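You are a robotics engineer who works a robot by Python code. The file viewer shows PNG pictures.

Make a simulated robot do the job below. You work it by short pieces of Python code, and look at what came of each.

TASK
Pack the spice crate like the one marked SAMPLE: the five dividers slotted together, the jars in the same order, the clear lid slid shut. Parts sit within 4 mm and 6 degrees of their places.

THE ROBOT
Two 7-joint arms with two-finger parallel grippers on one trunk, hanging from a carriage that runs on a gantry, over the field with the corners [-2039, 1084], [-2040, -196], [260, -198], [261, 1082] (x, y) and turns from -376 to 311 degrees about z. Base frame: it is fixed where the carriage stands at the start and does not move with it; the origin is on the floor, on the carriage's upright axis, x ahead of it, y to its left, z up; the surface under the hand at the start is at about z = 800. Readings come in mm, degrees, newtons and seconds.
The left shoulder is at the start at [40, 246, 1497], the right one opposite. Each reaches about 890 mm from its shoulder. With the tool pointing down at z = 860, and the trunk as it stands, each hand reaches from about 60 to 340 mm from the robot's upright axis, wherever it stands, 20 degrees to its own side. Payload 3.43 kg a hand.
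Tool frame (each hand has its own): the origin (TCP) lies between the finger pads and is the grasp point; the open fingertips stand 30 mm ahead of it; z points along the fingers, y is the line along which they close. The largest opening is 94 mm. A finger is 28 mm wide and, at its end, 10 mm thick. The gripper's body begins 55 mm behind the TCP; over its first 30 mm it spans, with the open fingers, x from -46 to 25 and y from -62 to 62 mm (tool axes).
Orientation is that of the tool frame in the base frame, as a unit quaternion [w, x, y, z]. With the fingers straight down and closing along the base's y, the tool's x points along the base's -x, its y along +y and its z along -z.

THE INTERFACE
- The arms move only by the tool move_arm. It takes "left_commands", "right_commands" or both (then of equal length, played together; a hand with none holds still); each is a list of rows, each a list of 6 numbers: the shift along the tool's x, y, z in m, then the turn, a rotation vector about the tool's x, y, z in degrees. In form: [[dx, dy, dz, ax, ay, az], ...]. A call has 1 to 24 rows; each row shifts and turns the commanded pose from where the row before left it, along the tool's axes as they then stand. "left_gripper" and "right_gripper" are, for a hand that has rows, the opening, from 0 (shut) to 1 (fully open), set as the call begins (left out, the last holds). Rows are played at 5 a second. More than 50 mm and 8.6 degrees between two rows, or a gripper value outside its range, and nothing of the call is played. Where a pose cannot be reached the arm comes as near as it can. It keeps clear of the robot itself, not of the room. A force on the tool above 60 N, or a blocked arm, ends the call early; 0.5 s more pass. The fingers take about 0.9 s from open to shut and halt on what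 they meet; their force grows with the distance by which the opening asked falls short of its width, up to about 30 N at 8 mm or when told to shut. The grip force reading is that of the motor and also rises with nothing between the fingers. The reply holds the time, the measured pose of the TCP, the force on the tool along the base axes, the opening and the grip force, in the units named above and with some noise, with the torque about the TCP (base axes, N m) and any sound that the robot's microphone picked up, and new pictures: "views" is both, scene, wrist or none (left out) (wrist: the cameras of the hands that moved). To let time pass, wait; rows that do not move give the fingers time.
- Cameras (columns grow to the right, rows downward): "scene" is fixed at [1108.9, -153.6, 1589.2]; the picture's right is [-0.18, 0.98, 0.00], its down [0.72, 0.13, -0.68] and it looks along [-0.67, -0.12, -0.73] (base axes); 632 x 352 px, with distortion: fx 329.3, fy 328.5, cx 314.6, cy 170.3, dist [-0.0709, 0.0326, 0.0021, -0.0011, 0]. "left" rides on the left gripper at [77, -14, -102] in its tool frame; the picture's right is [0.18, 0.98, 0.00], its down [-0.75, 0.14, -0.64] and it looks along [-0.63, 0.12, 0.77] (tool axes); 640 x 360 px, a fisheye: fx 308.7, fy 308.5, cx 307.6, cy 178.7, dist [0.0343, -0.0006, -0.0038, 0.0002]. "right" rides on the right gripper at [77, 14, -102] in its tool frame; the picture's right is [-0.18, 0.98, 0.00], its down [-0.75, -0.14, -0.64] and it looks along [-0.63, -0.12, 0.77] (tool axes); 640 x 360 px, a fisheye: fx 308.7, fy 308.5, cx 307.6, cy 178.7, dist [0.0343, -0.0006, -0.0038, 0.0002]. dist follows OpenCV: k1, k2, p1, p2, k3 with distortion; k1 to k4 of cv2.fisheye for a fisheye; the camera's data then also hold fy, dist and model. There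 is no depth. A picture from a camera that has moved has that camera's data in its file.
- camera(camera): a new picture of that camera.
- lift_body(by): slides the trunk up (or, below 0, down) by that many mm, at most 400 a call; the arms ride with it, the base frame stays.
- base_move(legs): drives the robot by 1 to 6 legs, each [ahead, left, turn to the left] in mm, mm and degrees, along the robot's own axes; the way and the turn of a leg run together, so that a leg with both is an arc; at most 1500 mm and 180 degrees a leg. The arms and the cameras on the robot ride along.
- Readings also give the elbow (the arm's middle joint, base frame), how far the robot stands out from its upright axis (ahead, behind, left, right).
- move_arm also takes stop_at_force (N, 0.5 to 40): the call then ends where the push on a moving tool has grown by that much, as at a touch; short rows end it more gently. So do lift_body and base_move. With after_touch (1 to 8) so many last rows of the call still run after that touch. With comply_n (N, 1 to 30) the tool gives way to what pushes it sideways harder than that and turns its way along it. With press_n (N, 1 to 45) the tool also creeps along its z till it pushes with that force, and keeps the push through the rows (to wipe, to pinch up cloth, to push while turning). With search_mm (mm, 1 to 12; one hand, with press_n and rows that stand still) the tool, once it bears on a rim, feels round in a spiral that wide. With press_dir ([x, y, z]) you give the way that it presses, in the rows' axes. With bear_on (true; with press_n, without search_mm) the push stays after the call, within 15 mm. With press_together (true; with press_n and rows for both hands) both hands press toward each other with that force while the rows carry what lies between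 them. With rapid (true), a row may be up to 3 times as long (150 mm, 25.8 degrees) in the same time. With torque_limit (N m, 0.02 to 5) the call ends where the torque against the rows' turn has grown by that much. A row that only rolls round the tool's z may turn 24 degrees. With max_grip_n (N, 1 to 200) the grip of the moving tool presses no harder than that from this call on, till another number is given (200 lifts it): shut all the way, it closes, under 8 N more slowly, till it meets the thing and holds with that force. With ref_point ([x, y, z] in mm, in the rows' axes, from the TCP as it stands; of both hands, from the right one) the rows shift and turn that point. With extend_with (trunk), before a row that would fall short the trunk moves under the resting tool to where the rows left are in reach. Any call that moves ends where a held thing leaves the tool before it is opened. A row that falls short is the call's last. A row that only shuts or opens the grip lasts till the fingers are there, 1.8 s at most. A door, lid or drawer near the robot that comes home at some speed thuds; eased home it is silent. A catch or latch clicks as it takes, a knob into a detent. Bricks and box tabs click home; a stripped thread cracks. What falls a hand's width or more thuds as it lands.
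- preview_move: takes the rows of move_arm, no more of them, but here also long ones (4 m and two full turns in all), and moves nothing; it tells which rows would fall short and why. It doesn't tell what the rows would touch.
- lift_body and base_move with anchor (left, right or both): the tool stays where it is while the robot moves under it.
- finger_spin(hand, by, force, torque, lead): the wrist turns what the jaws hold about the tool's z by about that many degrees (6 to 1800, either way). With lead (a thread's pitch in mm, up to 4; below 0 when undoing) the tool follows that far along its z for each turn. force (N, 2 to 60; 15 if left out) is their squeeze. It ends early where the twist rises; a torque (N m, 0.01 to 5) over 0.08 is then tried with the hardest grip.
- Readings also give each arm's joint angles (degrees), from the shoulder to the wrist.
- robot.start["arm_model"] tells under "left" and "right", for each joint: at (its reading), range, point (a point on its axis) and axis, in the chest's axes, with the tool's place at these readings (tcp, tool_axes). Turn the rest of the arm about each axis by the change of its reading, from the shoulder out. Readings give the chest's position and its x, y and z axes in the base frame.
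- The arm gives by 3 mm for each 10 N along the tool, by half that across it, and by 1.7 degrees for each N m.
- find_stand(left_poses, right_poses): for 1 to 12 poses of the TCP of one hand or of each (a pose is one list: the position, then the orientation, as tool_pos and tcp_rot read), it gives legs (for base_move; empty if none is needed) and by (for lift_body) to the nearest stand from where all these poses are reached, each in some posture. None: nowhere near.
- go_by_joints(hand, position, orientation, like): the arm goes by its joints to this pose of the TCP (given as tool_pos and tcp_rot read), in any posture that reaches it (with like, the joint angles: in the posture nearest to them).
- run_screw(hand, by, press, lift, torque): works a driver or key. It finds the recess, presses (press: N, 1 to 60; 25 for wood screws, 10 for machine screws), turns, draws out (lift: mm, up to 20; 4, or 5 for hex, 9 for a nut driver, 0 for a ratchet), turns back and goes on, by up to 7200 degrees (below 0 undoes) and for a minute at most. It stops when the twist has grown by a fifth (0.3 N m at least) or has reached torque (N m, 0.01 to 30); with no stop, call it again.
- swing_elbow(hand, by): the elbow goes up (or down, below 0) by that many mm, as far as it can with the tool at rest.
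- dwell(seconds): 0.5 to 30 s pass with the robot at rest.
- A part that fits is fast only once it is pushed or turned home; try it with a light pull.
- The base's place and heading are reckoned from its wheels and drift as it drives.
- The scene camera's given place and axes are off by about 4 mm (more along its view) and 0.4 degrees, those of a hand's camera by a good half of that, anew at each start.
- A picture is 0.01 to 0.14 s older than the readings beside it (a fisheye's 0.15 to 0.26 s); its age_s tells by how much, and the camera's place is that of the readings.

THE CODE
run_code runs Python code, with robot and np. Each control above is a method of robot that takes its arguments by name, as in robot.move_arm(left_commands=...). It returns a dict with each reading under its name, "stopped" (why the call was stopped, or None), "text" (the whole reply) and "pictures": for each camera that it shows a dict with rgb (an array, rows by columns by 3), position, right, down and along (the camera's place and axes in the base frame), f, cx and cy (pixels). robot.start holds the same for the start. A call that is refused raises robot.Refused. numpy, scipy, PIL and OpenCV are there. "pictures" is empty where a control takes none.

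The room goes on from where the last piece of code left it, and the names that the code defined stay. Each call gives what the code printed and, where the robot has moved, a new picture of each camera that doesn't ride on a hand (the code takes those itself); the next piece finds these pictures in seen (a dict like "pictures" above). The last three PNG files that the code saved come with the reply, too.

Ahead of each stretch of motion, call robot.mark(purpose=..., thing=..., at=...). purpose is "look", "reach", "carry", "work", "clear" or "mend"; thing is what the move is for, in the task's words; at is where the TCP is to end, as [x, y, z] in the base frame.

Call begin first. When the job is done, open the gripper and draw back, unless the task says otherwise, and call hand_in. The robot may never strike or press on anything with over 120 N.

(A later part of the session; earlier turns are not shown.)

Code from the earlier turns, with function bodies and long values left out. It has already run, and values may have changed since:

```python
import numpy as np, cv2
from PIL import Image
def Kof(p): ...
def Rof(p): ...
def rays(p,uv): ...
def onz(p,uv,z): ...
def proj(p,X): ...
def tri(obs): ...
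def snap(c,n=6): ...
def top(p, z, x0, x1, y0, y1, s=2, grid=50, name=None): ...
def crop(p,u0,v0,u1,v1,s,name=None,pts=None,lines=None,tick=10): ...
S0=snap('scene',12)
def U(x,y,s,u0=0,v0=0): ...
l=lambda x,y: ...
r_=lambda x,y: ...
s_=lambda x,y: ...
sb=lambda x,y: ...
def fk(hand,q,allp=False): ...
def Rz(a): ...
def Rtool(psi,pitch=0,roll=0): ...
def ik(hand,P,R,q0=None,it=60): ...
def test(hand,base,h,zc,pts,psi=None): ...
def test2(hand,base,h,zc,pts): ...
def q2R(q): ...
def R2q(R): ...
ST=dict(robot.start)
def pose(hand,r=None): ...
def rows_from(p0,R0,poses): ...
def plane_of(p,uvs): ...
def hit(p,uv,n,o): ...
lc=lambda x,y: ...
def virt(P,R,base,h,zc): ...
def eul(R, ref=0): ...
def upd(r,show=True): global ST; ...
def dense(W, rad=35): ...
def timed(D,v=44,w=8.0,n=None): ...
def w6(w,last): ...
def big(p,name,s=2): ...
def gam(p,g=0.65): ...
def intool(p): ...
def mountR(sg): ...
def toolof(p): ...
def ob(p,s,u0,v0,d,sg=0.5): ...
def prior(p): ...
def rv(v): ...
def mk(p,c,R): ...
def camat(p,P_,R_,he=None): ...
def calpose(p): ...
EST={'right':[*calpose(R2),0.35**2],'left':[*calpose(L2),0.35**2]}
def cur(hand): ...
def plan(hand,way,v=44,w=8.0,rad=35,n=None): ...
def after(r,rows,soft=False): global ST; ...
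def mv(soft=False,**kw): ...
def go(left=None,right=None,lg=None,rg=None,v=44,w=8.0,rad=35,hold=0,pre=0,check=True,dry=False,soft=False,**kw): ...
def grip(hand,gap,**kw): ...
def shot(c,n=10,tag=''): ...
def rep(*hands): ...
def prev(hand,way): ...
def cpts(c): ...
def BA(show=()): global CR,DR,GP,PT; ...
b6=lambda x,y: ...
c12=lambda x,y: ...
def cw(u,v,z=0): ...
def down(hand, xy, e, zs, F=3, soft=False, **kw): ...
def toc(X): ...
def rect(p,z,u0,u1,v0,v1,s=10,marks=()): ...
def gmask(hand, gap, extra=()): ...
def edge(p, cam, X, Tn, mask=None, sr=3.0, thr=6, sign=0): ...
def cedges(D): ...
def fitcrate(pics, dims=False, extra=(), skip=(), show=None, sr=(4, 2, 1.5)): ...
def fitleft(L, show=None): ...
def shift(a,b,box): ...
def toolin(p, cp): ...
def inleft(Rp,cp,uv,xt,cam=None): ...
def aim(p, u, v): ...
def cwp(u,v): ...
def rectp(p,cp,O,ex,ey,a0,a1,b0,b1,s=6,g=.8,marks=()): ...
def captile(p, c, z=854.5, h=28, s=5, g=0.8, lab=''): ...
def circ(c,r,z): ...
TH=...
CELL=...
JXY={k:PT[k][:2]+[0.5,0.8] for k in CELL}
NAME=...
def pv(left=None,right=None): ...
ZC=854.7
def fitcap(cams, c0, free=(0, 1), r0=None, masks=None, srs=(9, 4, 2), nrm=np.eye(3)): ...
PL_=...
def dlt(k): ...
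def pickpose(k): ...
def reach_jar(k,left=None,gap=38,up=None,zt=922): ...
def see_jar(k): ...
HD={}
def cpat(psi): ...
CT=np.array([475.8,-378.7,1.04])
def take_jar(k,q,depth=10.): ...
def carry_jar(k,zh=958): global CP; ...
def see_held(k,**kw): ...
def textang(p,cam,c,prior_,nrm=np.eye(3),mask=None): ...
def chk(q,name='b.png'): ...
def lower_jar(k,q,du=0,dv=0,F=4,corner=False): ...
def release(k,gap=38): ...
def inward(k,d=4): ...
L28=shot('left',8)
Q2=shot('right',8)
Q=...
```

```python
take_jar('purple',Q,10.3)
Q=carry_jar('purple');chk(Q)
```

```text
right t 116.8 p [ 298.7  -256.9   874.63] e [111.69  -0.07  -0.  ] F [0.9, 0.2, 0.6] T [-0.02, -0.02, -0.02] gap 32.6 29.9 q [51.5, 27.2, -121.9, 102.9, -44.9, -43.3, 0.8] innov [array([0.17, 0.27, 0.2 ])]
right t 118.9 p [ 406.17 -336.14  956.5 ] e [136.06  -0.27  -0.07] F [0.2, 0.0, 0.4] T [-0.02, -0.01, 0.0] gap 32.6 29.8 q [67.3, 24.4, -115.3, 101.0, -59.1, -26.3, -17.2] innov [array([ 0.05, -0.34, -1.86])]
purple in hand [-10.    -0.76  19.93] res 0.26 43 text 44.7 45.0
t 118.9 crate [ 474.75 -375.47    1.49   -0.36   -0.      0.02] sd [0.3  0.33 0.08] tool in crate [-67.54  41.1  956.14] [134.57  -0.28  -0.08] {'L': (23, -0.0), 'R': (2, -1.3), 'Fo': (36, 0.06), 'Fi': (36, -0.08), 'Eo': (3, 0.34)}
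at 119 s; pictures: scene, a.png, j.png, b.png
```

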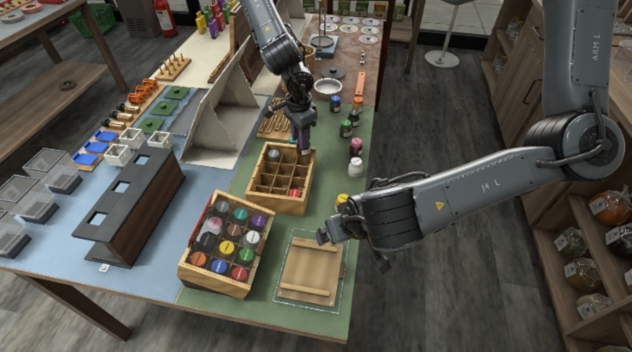

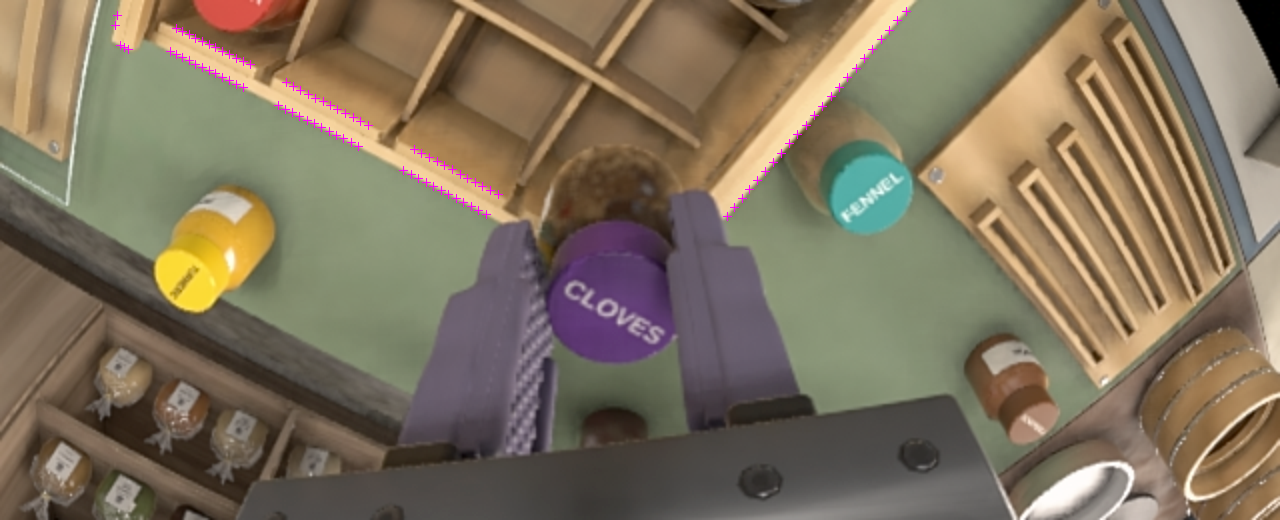

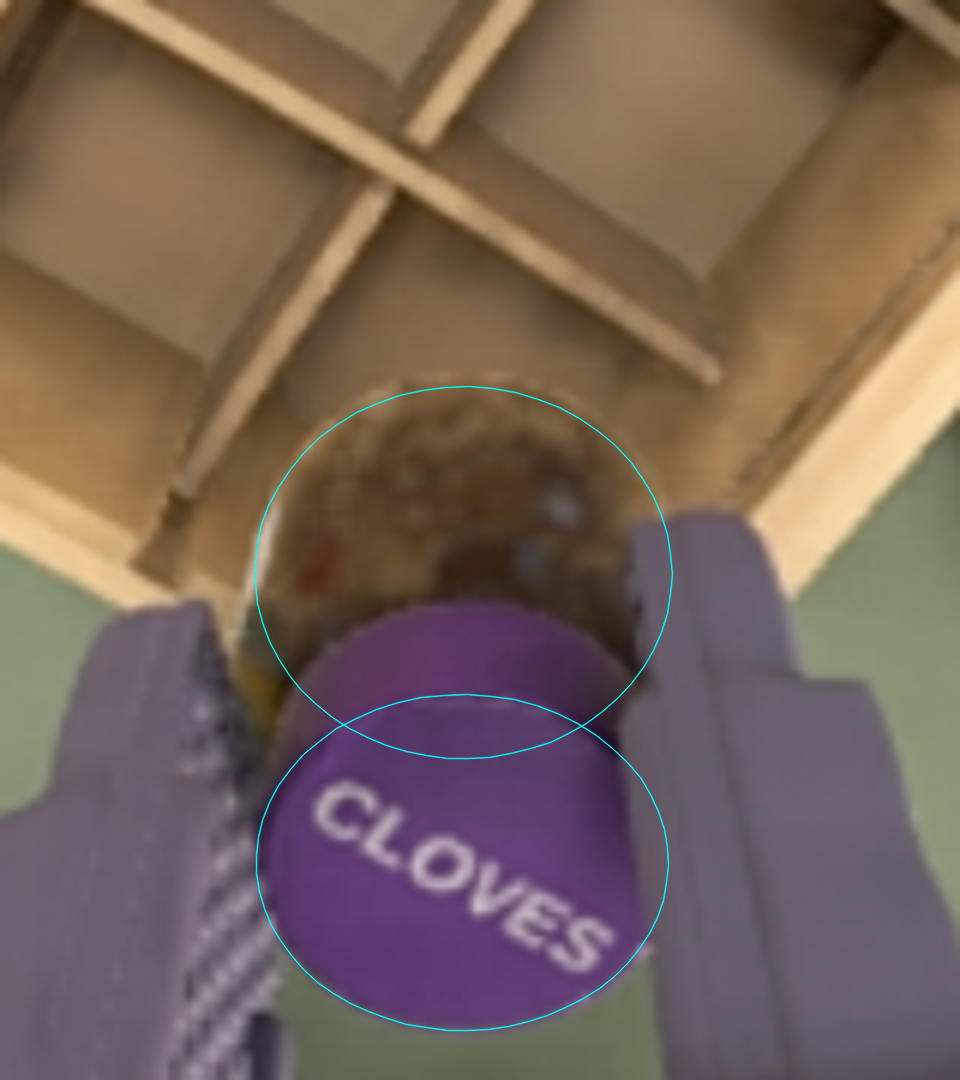

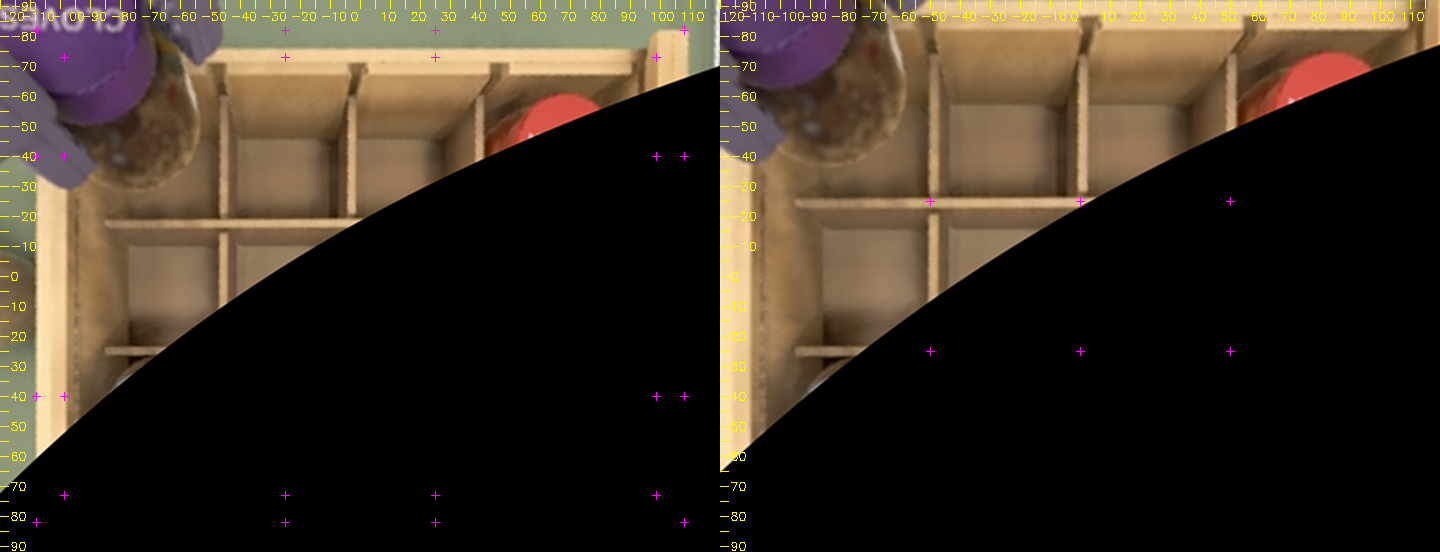

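```python
def seated(k): return 802<EST['right'][0][2]-HD[k]['z']-55.7<807.5
r=lower_jar('purple',Q,0.2,-0.1,corner=True)
Q2=shot('right',8);big(gam(Q2,.8),'r.png')
for k in ('pink','black','green','white','orange','blue'): JXY[k]=JXY[k]+[-1.8,2.2]
if seated('purple'):
    release('purple',36.5)
    Q=reach_jar('orange',gap=36.5,up=inward('purple'))
```

```text
STOPPED: stopped in row 22 (right hand): the force on the tool changed by as much as was asked; the commanded pose now lies on the row's line, as far along as the tool got
jar bottom at 803.8
right t 124.0 p [ 407.31 -335.41  879.47] e [136.52   0.34   0.11] F [0.0, 0.7, 0.5] T [0.04, 0.02, -0.02] gap 32.6 30.3 q [59.9, 20.4, -118.4, 87.7, -49.0, -26.9, -27.1] innov [array([ 1.38, -1.  ,  1.54])]
released 36.4 [-0.9, 0.0, -0.2]
right t 128.1 p [  43.33 -185.52  902.49] e [151.15  -0.22  -0.2 ] F [-0.1, -0.2, 1.2] T [0.0, -0.04, 0.02] gap 36.4 0.1 q [20.0, 57.0, -131.8, 117.7, 29.1, -56.6, -109.0] innov [array([1.5 , 1.1 , 3.49])]
orange cap [  50.5  -191.11] moved [-0.11  0.3 ] res 0.39 63 text 196.4 196.4
at 128 s; pictures: scene, r.png, j.png
```

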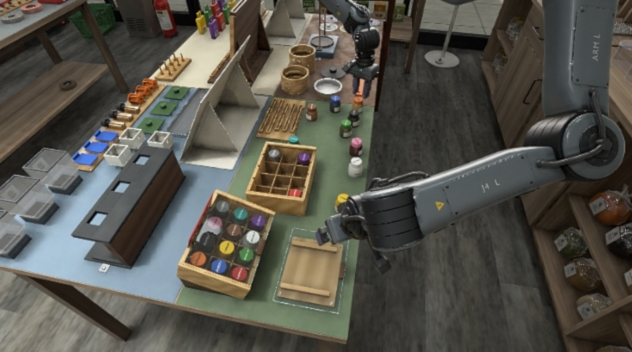

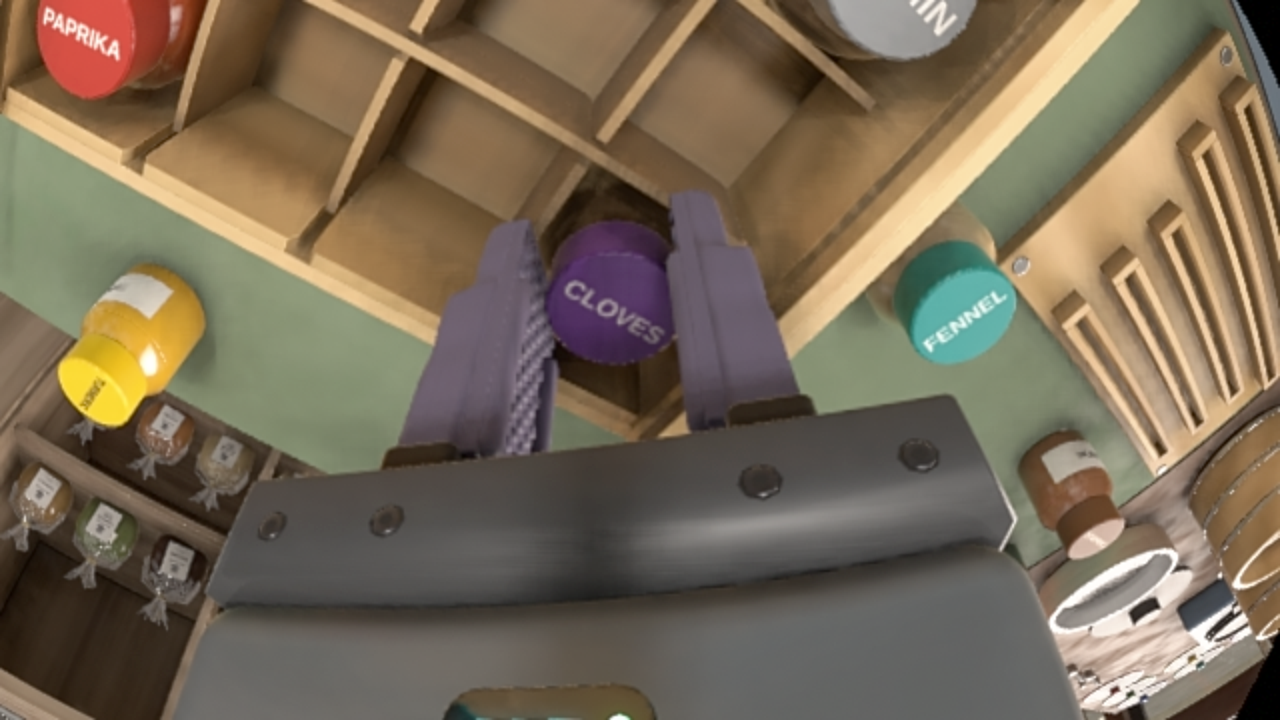

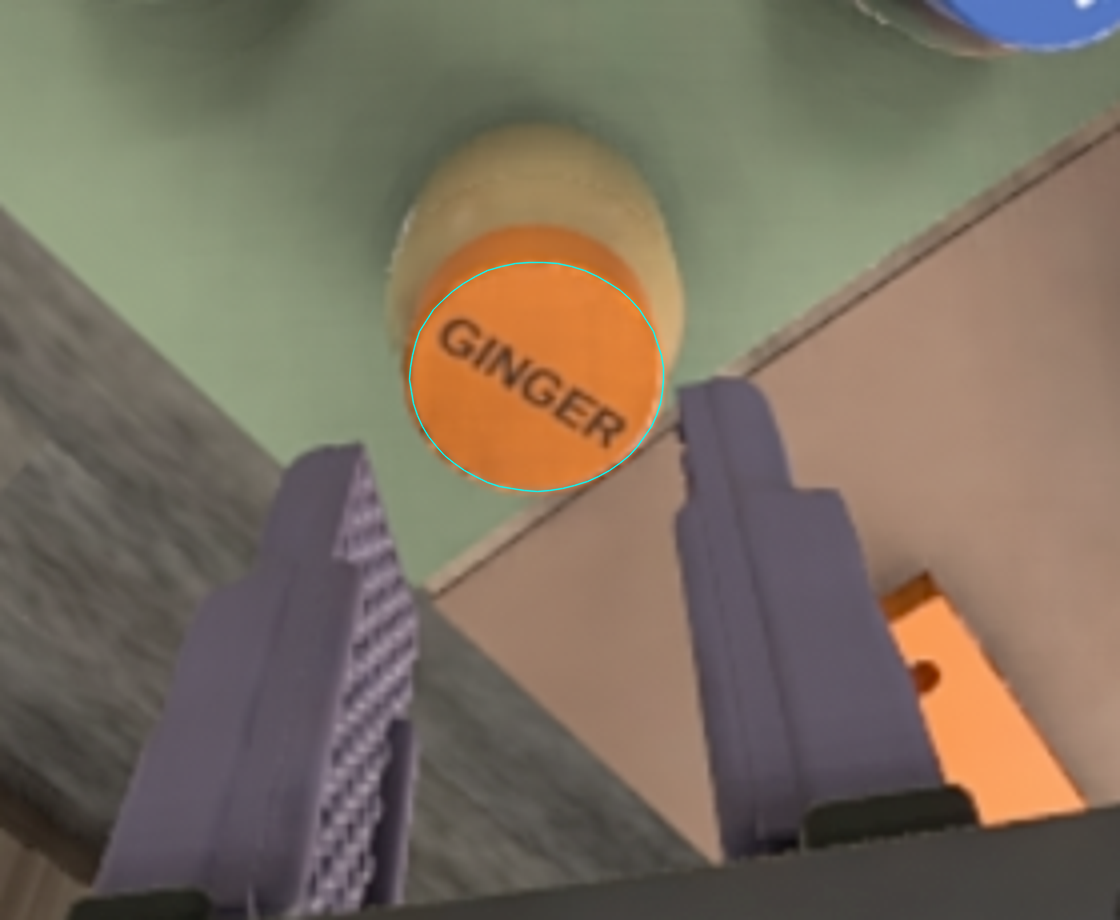

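```python
m=gmask('right',Q['gap'])
x,e_,n=fitcap([(Q,Q['cal'])],Q['cap'][:3],free=(0,1,2),masks=[m],srs=(2.5,2.5,2));print(x,e_,Q['tool'][0],toolof(Q)[0])
dz=float(np.clip((x[2]-855.0)*0.4,-1.5,1.5));print('dz',dz)
EST['right'][0][2]-=dz
Q['best']=(EST['right'][0].copy(),EST['right'][1]);Q['cal']=camat({k:v for k,v in Q.items() if k!='cal'},*Q['best'])
Q['cap']=fitcap([(Q,Q['cal'])],np.r_[Q['cap'][:2],ZC],masks=[m])[0];print(Q['cap'])
take_jar('orange',Q,10.0)
Q=carry_jar('orange');chk(Q)
```

```text
[  51.38 -191.48  856.59   16.7 ] 0.2667581527298499 [  44.7 -185.3  903. ] [  41.97 -185.75  901.98]
dz 0.6377773903604975
[  50.75 -191.27  854.7    16.7 ]
right t 130.4 p [  41.08 -186.27  873.05] e [151.51   0.23   0.07] F [-0.3, 0.0, 0.1] T [-0.04, 0.0, 0.01] gap 32.8 30.2 q [12.9, 56.7, -122.7, 111.9, 25.0, -52.7, -109.3] innov [array([-0.25, -0.07, -1.04])]
right t 134.7 p [ 541.89 -421.59  956.36] e [136.26  -0.09   0.25] F [0.0, 0.0, -0.5] T [0.0, -0.02, -0.03] gap 32.8 29.7 q [59.2, 13.0, -90.1, 63.4, -68.9, -23.0, -45.4] innov [array([-1.63, -2.35, -1.64])]
orange in hand [10.64 -0.86 18.35] res 0.31 40 text 44.5 44.9
t 134.7 crate [ 475.36 -376.81    1.37   -1.23   -0.02   -0.02] sd [0.12 0.11 0.05] tool in crate [ 65.44 -46.35 955.13] [134.9   -0.07   0.25] {'L': (6, 0.12), 'R': (39, -0.02), 'Bo': (44, -0.1), 'Bi': (38, 0.08), 'Fo': (2, 0.22), 'Fi': (2, 0.08), 'Eo': (3, 0.58)}
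at 135 s; pictures: scene, a.png, j.png, b.png
```

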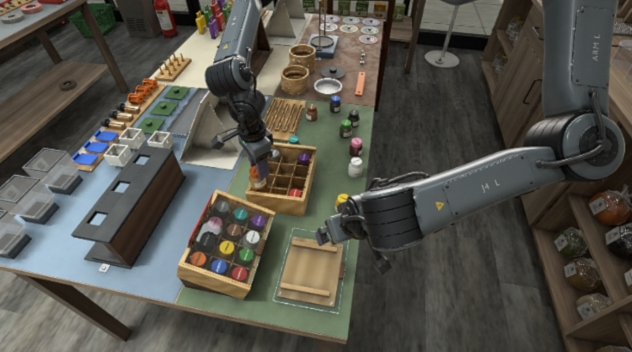

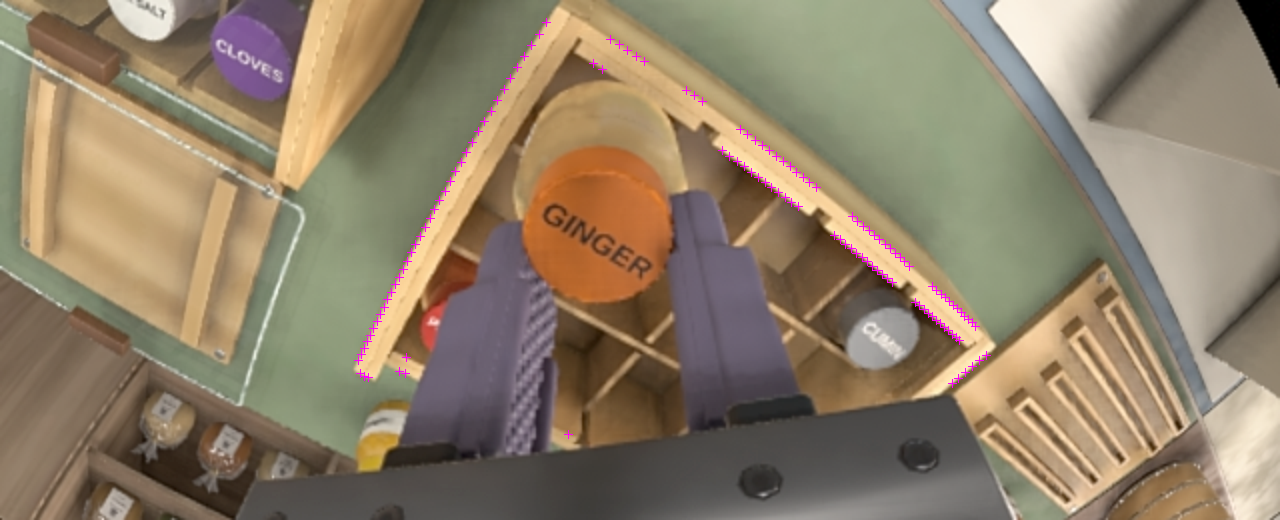

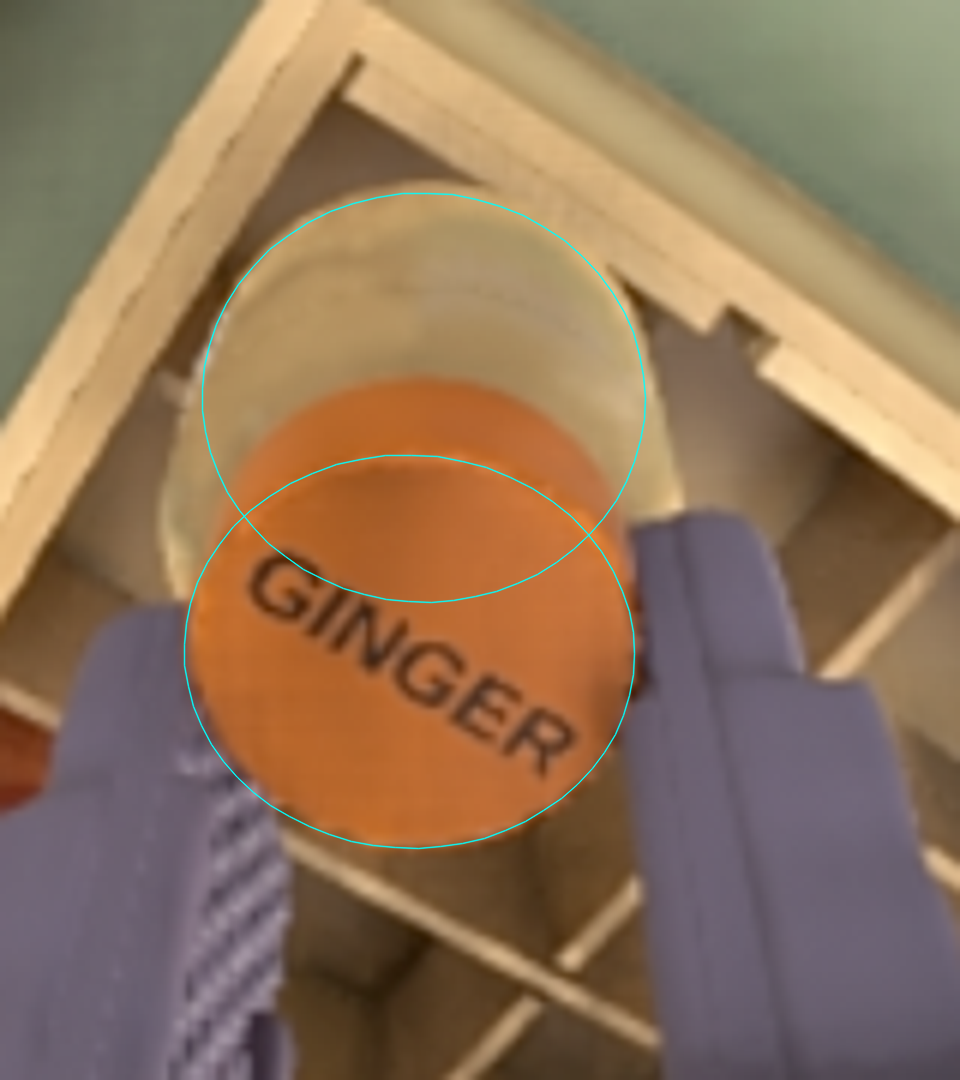

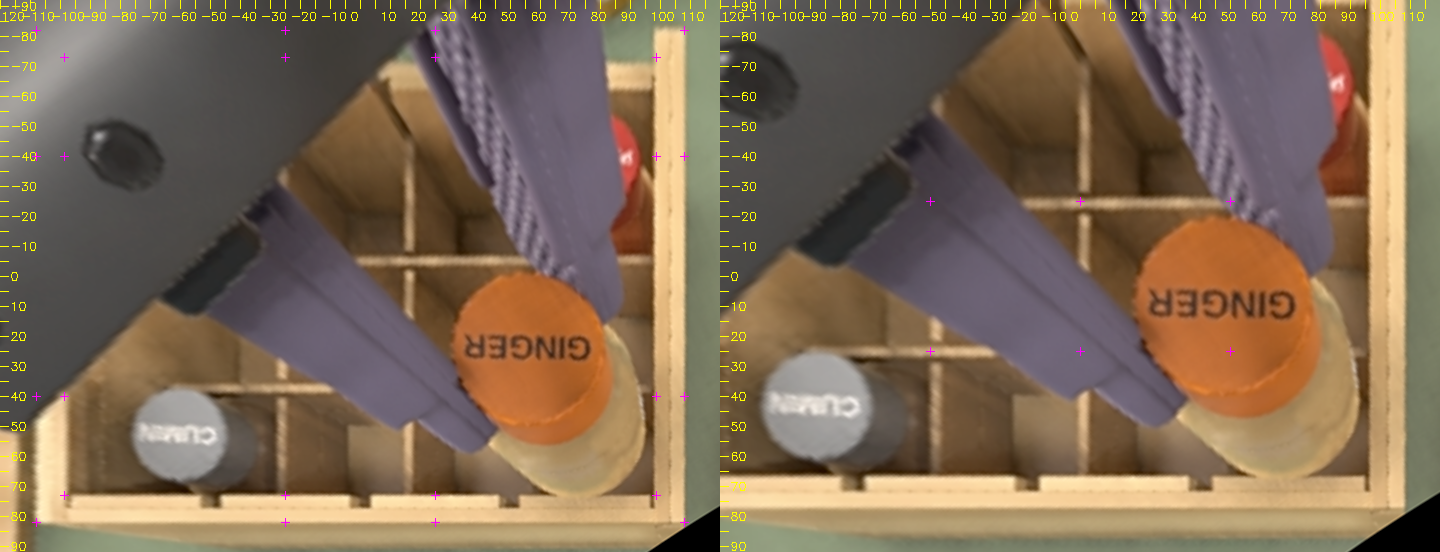

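```python
def lower_jar(k,q,du=0,dv=0,F=4,corner=False):
    EST['right'][0]=q['fit'][0].copy();EST['right'][1]=q['fit'][1].copy()
    ang=(q['ang']+HD[k]['turn'])/2 if abs(q['ang']-HD[k]['turn'])<4 else HD[k]['turn']
    ps_=PL_[k][0];ps_+=np.clip(180-(ang+ps_),-3,3) if abs(180-(ang+ps_))>1.5 else 0
    off=Rtool(ps_)@[q['cap'][0],0,0]
    xy,yaw=aim(q,CELL[k][0]+du-off[0],CELL[k][1]+dv-off[1])
    h=HD[k]['z']+55.7;z0=EST['right'][0][2]-h
    zb=[z0-1,877.5,874.5,870,865.1,860.2,855.3,850.4,846,842.5,839,835]+([831,828,825,821] if corner else [830.1,825.2,820.3])+[816,811.5,808,805.5,803.5,801.8]
    if z0<872: zb=[z0-2]+[z for z in zb[1:] if z<z0-3.5]
    r=down('right',xy,(yaw+ps_,0,0),[z+h for z in zb],F=F)
    print('jar bottom at',round(EST['right'][0][2]-h,1));rep('right')
    return r
r=lower_jar('orange',Q,-0.2,0.3,corner=True)
Q2=shot('right',8);big(gam(Q2,.8),'r.png')
if seated('orange'):
    release('orange',36.5)
    Q=reach_jar('pink',gap=36.5,up=inward('orange'))
```

```text
STOPPED: stopped in row 22 (right hand): the force on the tool changed by as much as was asked; the commanded pose now lies on the row's line, as far along as the tool got
jar bottom at 804.8
right t 139.9 p [ 545.1  -414.87  878.84] e [136.3   -0.31  -0.09] F [1.0, -1.2, -0.4] T [-0.04, 0.02, -0.01] gap 32.8 29.5 q [54.0, 4.6, -94.6, 44.6, -58.6, -19.3, -55.4] innov [array([1.48, 2.5 , 3.  ])]
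released 36.5 [0.3, 0.1, 0.6]
right t 143.4 p [ 290.3  -173.97  895.77] e [121.53   0.1    0.  ] F [-0.9, -0.5, -0.5] T [0.01, 0.01, -0.01] gap 36.5 0.0 q [33.2, 25.5, -103.6, 106.1, -60.8, -59.2, -6.1] innov [array([ 0.45, -0.03, -3.23])]
pink cap [ 290.25 -173.64] moved [0.4  0.31] res 0.38 49 text 211.9 211.5
at 143 s; pictures: scene, r.png, j.png
```

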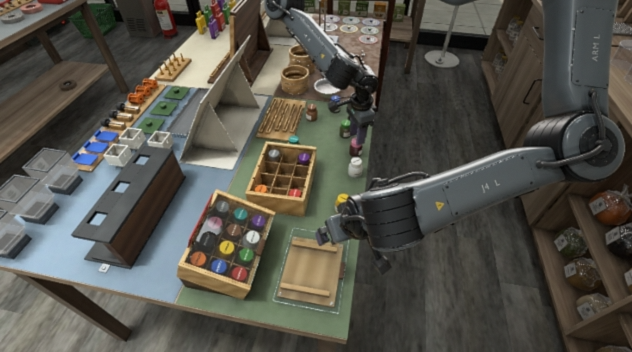

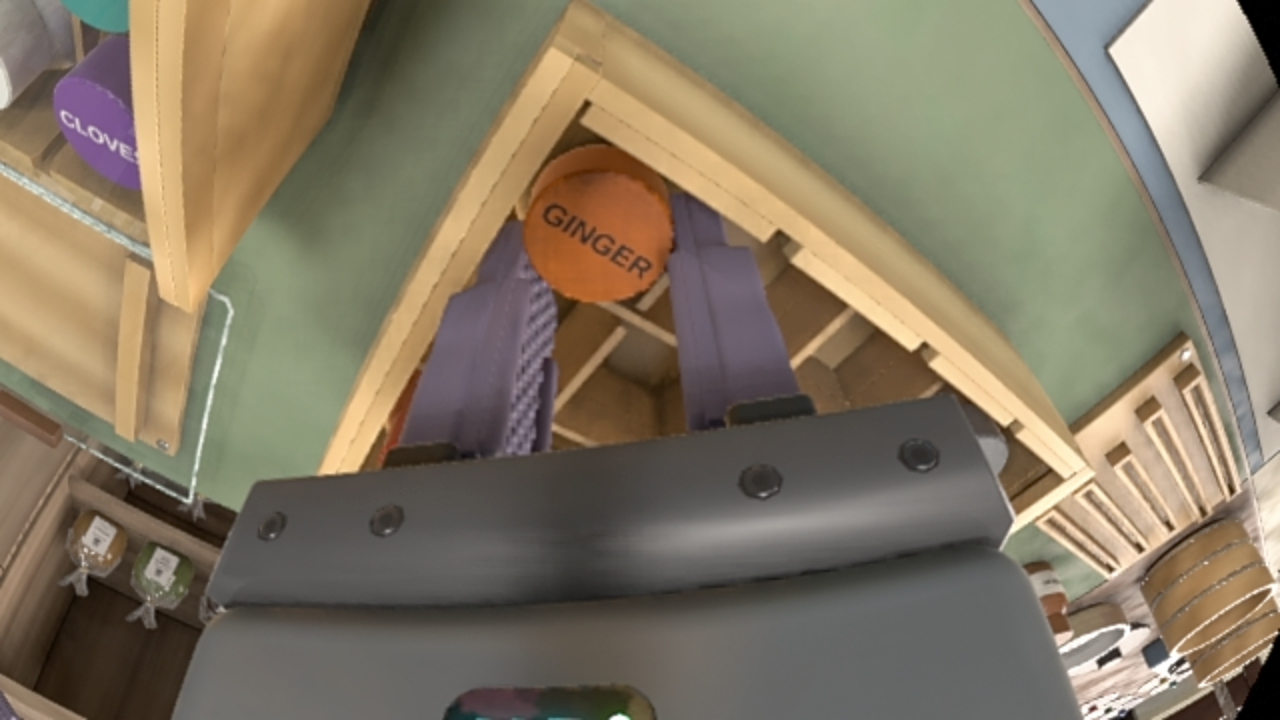

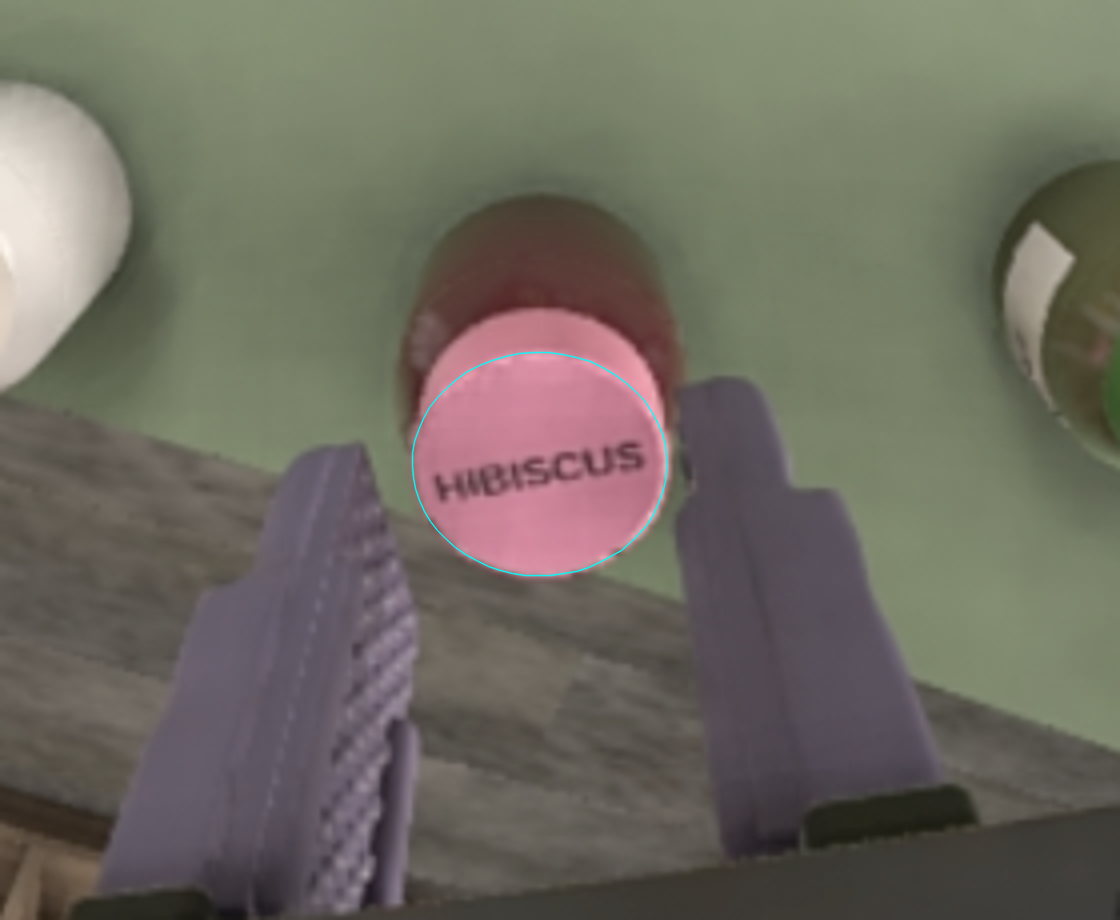

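```python
CT=np.array([476.3,-378.2,1.2])
take_jar('pink',Q,11)
Q=carry_jar('pink');chk(Q)
```

```text
right t 145.7 p [ 289.48 -173.68  874.72] e [121.77   0.07   0.03] F [0.1, 0.2, 0.6] T [0.0, 0.01, 0.01] gap 32.7 29.8 q [33.5, 25.0, -106.6, 102.5, -53.1, -57.8, -12.0] innov [array([-0.55, -0.02,  0.87])]
right t 148.6 p [ 453.02 -426.44  958.61] e [91.43  0.06  0.13] F [0.3, -0.2, -1.1] T [0.0, -0.01, 0.0] gap 32.7 30.2 q [61.6, 27.8, -98.5, 85.8, -65.3, -23.3, 8.1] innov [array([0.61, 0.85, 0.67])]
pink in hand [ 0.23  0.08 20.02] res 0.53 42 text 88.5 90.2
t 148.6 crate [ 475.63 -375.56    1.38   -0.3     0.01    0.01] sd [0.17 0.08 0.04] tool in crate [-23.83 -50.33 958.31] [90.05  0.05  0.11] {'L': (37, 0.01), 'R': (33, -0.02), 'Bo': (48, -0.03), 'Bi': (48, 0.04), 'Fo': (14, 0.12), 'Fi': (13, -0.16)}
at 149 s; pictures: scene, a.png, j.png, b.png
```

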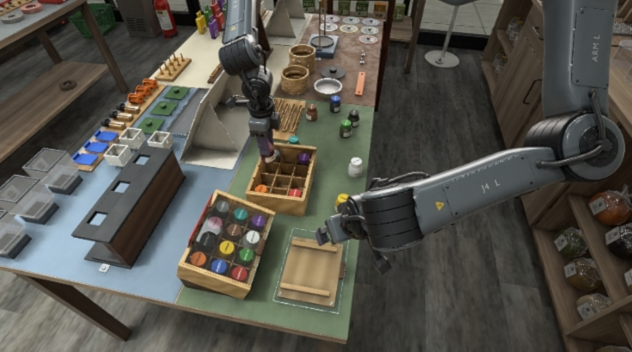

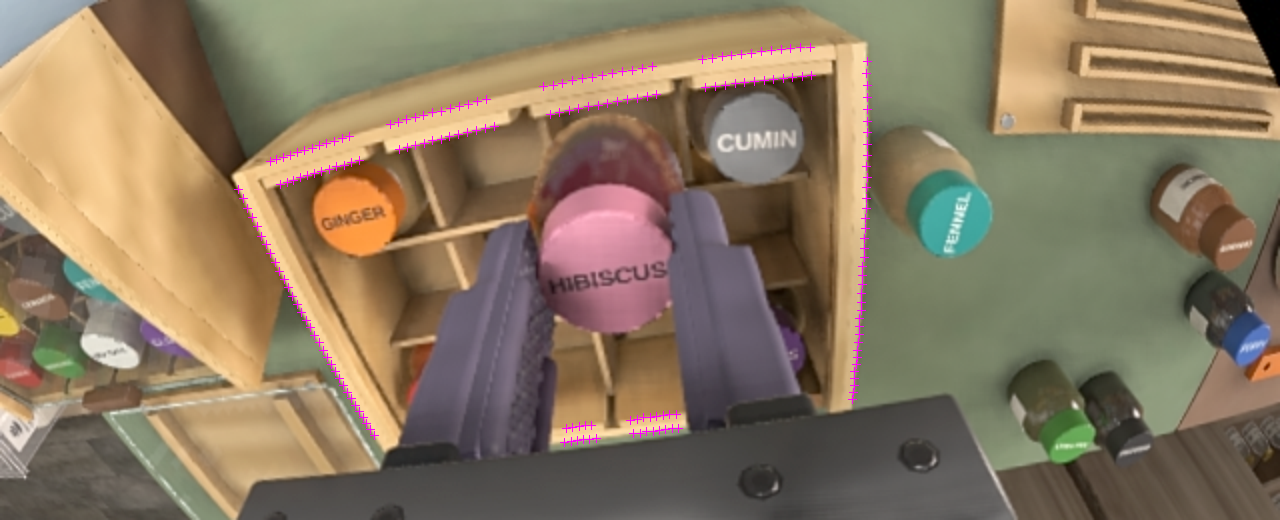

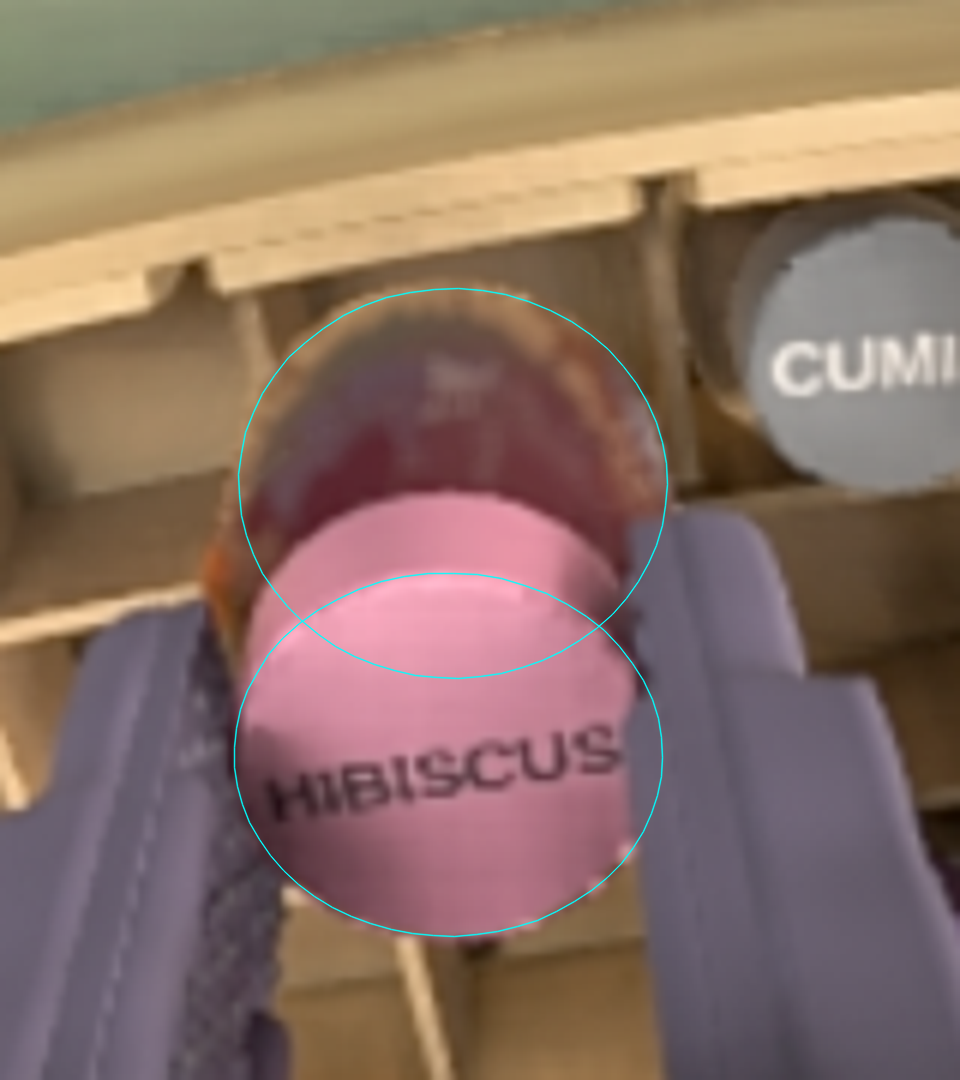

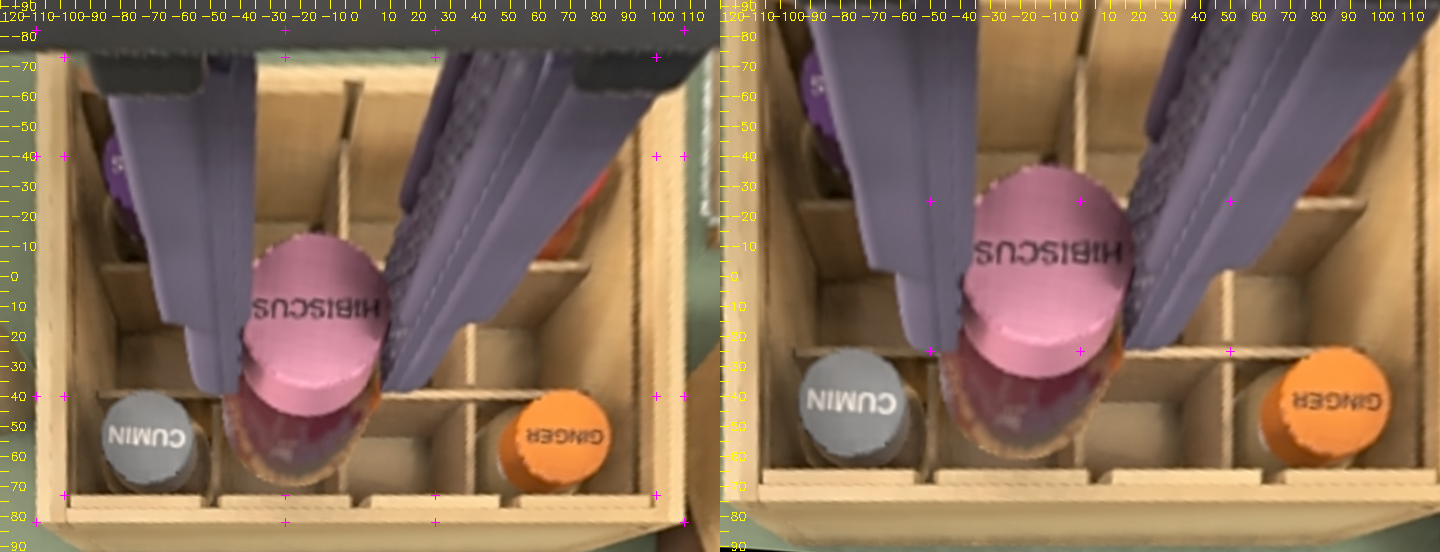

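```python
CT=np.array([475.7,-377.2,1.35])
def step(k,nxt,du=0,dv=0.3):
    global Q
    r=lower_jar(k,Q,du,dv)
    if not seated(k):
        big(gam(shot('right',8),.8),'r.png');print('NOT SEATED');return
    release(k,37.5)
    Q=reach_jar(nxt,gap=37.5)
    if np.linalg.norm(Q['cap'][:2]-JXY[nxt])>5.5 or abs(Q['ang']-TH[nxt])>5: print('CHECK CAP');return
    Image.open('j.png').resize((560,460)).save('p.png')
    take_jar(nxt,Q,11)
    if not 31.5<ST['right_finger_gap']<34: print('CHECK GRIP');return
    Q=carry_jar(nxt);chk(Q)
step('pink','black')
```

```text
STOPPED: stopped in row 21 (right hand): the force on the tool changed by as much as was asked; the commanded pose now lies on the row's line, as far along as the tool got
jar bottom at 805.0
right t 153.4 p [ 451.57 -424.54  880.68] e [91.53  0.07  0.14] F [-0.1, 0.0, 0.2] T [-0.01, 0.01, 0.0] gap 32.7 29.9 q [55.1, 22.7, -101.6, 71.9, -55.0, -22.6, -1.2] innov [array([-0.26,  1.08,  3.16])]
released 37.9 [0.2, 0.1, -0.4]
right t 157.4 p [ 137.67 -199.23  899.28] e [89.42 -0.09  0.21] F [0.0, -0.1, -0.8] T [-0.03, -0.03, 0.0] gap 37.9 0.0 q [33.8, 48.7, -126.9, 119.3, -8.0, -62.3, -14.0] innov [array([ 0.49, -0.68,  0.31])]
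black cap [ 139.3  -198.82] moved [ 2.07 -0.2 ] res 0.23 58 text 179.3 179.5
right t 159.5 p [ 139.37 -198.11  873.91] e [88.89 -0.05 -0.22] F [-0.1, -1.0, -0.1] T [0.0, 0.03, 0.0] gap 32.6 29.8 q [31.5, 46.1, -124.9, 114.0, -9.4, -60.1, -12.5] innov [array([0.07, 0.51, 0.14])]
STOPPED: stopped in row 10 (right hand): the held thing left the tool; the commanded pose is now the measured one
right t 161.9 p [ 328.5  -313.39  966.51] e [90.34 -0.27 -0.02] F [-0.2, 0.0, -0.7] T [-0.03, -0.02, 0.0] gap 0.1 23.4 q [46.5, 38.1, -93.6, 113.3, -72.6, -43.0, 23.8] innov [array([-173.49,  111.71,    8.51])]
black in hand [ 4.57 -6.5  19.21] res 0.42 10 text 128.0 90.4
t 161.9 crate [ 476.43 -375.6     2.53    0.01   -0.     -0.  ] sd [0.27 0.32 0.16] tool in crate [-145.04   68.67  966.52] [87.82 -0.27 -0.02] {'L': (6, -0.01), 'R': (6, -0.33), 'Fo': (13, 0.95), 'Fi': (23, -0.1), 'Eo': (2, 0.06)}
at 162 s; pictures: scene, a.png, j.png, b.png
```

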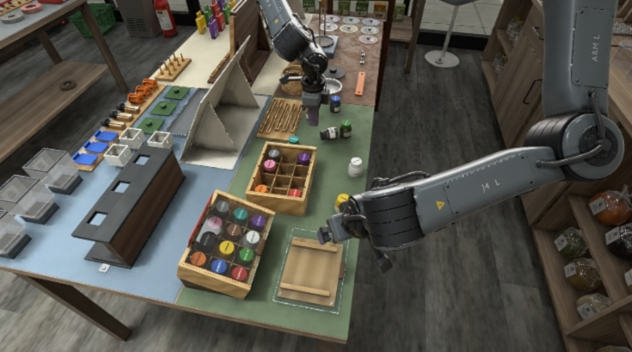

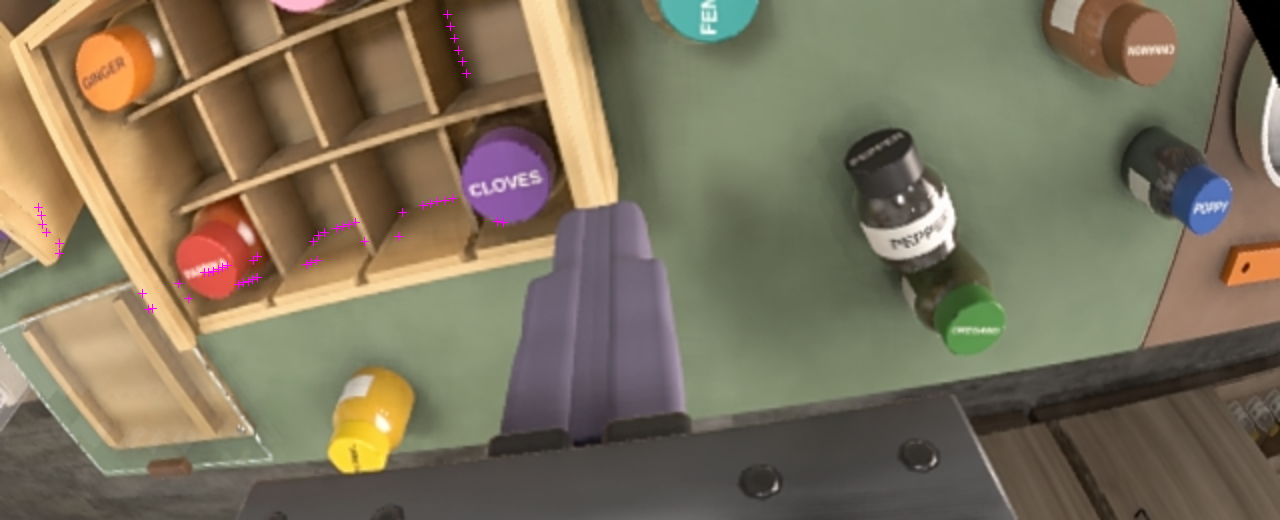

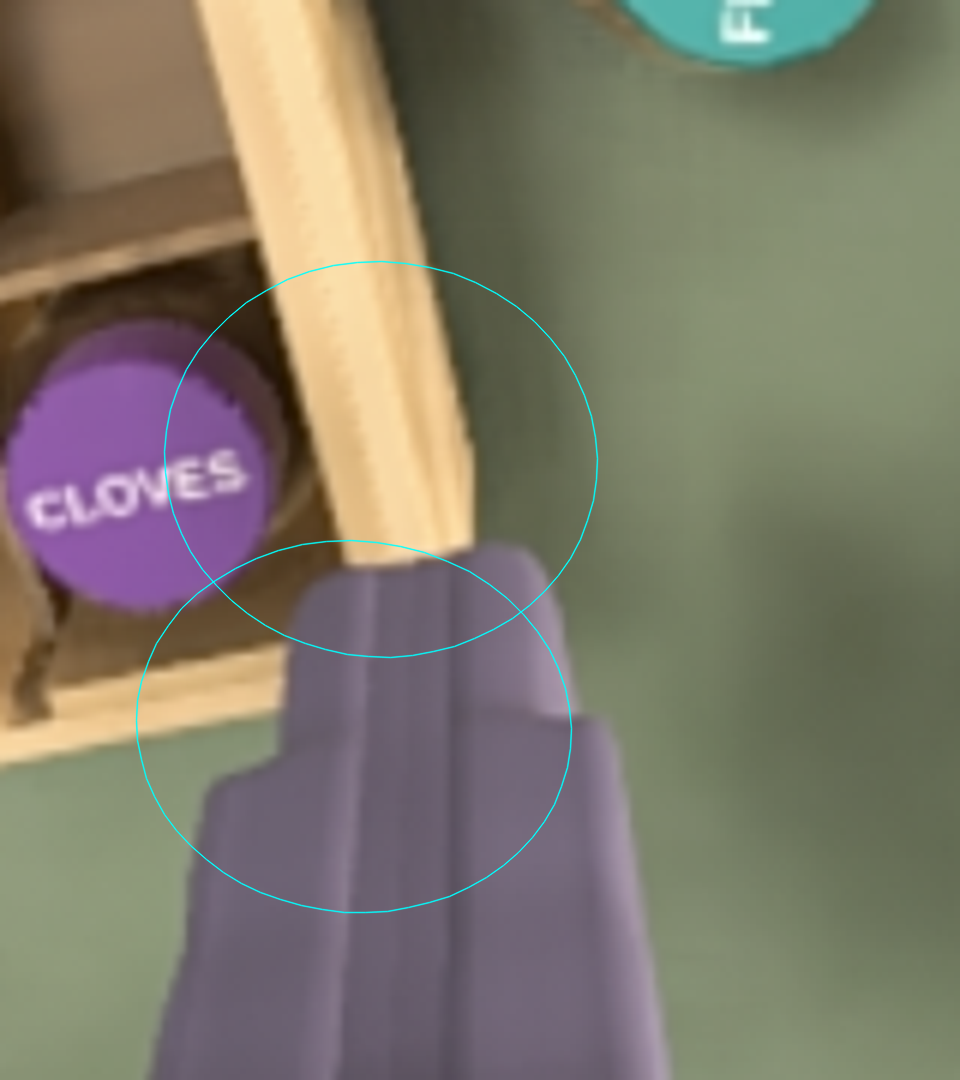

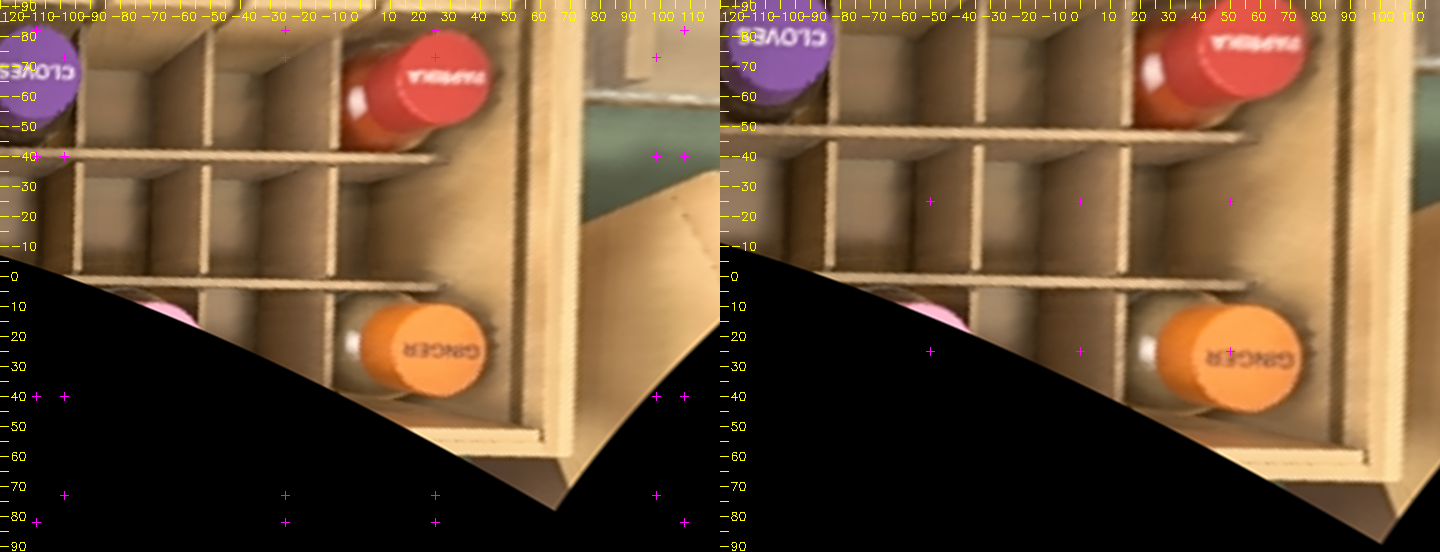

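```python
print(ST['text'])
Qs=Q
q=shot('right',1);big(gam(q,.8),'r.png')
S3=snap('scene',6);S3['cal']=mk(S3,S0['cal']['position'],Rof(S0['cal']))
crop(S3,280,85,385,215,8,'s.png')
```

```text
time_s: 161.9
left_tool_pos: [720.8, -168.2, 983.0]
left_tcp_rot: [0.055, 0.942, 0.255, -0.21]
left_ft_force: [0.2, 0.7, 0.0]
left_torque: [0.02, -0.01, 0.0]
left_finger_gap: 93.9
left_grasp_force: 0.0
left_joint angles: [30.3, 39.6, -41.6, 78.7, -80.3, -15.9, 1.4]
left_elbow: [706.3, 141.3, 1271.1]
right_tool_pos: [329.1, -315.1, 966.6]
right_tcp_rot: [-0.001, 0.709, -0.705, -0.002]
right_ft_force: [-0.2, 0.0, -0.7]
right_torque: [-0.03, -0.02, 0.0]
right_finger_gap: 0.1
right_grasp_force: 23.4
right_joint angles: [46.5, 38.1, -93.6, 113.3, -72.6, -43.0, 23.8]
right_elbow: [119.7, -506.3, 1299.8]
right joints allow a turn about the tool's z of: [150.0, -210.0]
trunk travel left (down, up): [-648.0, 133.0]
robot x, y, heading: [251.5, -29.0, -45.3]
stands out: [515.0, 94.0, 528.0, 498.0]
chest position: [251.5, -28.6, 1494.5]
chest axes: [[0.7051, -0.7091, -0.0016], [0.7091, 0.7051, -0.0006], [0.0016, -0.0007, 1.0]]
stopped in row 10 (right hand): the held thing left the tool; the commanded pose is now the measured one
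at 162 s; pictures: r.png, s.png
```

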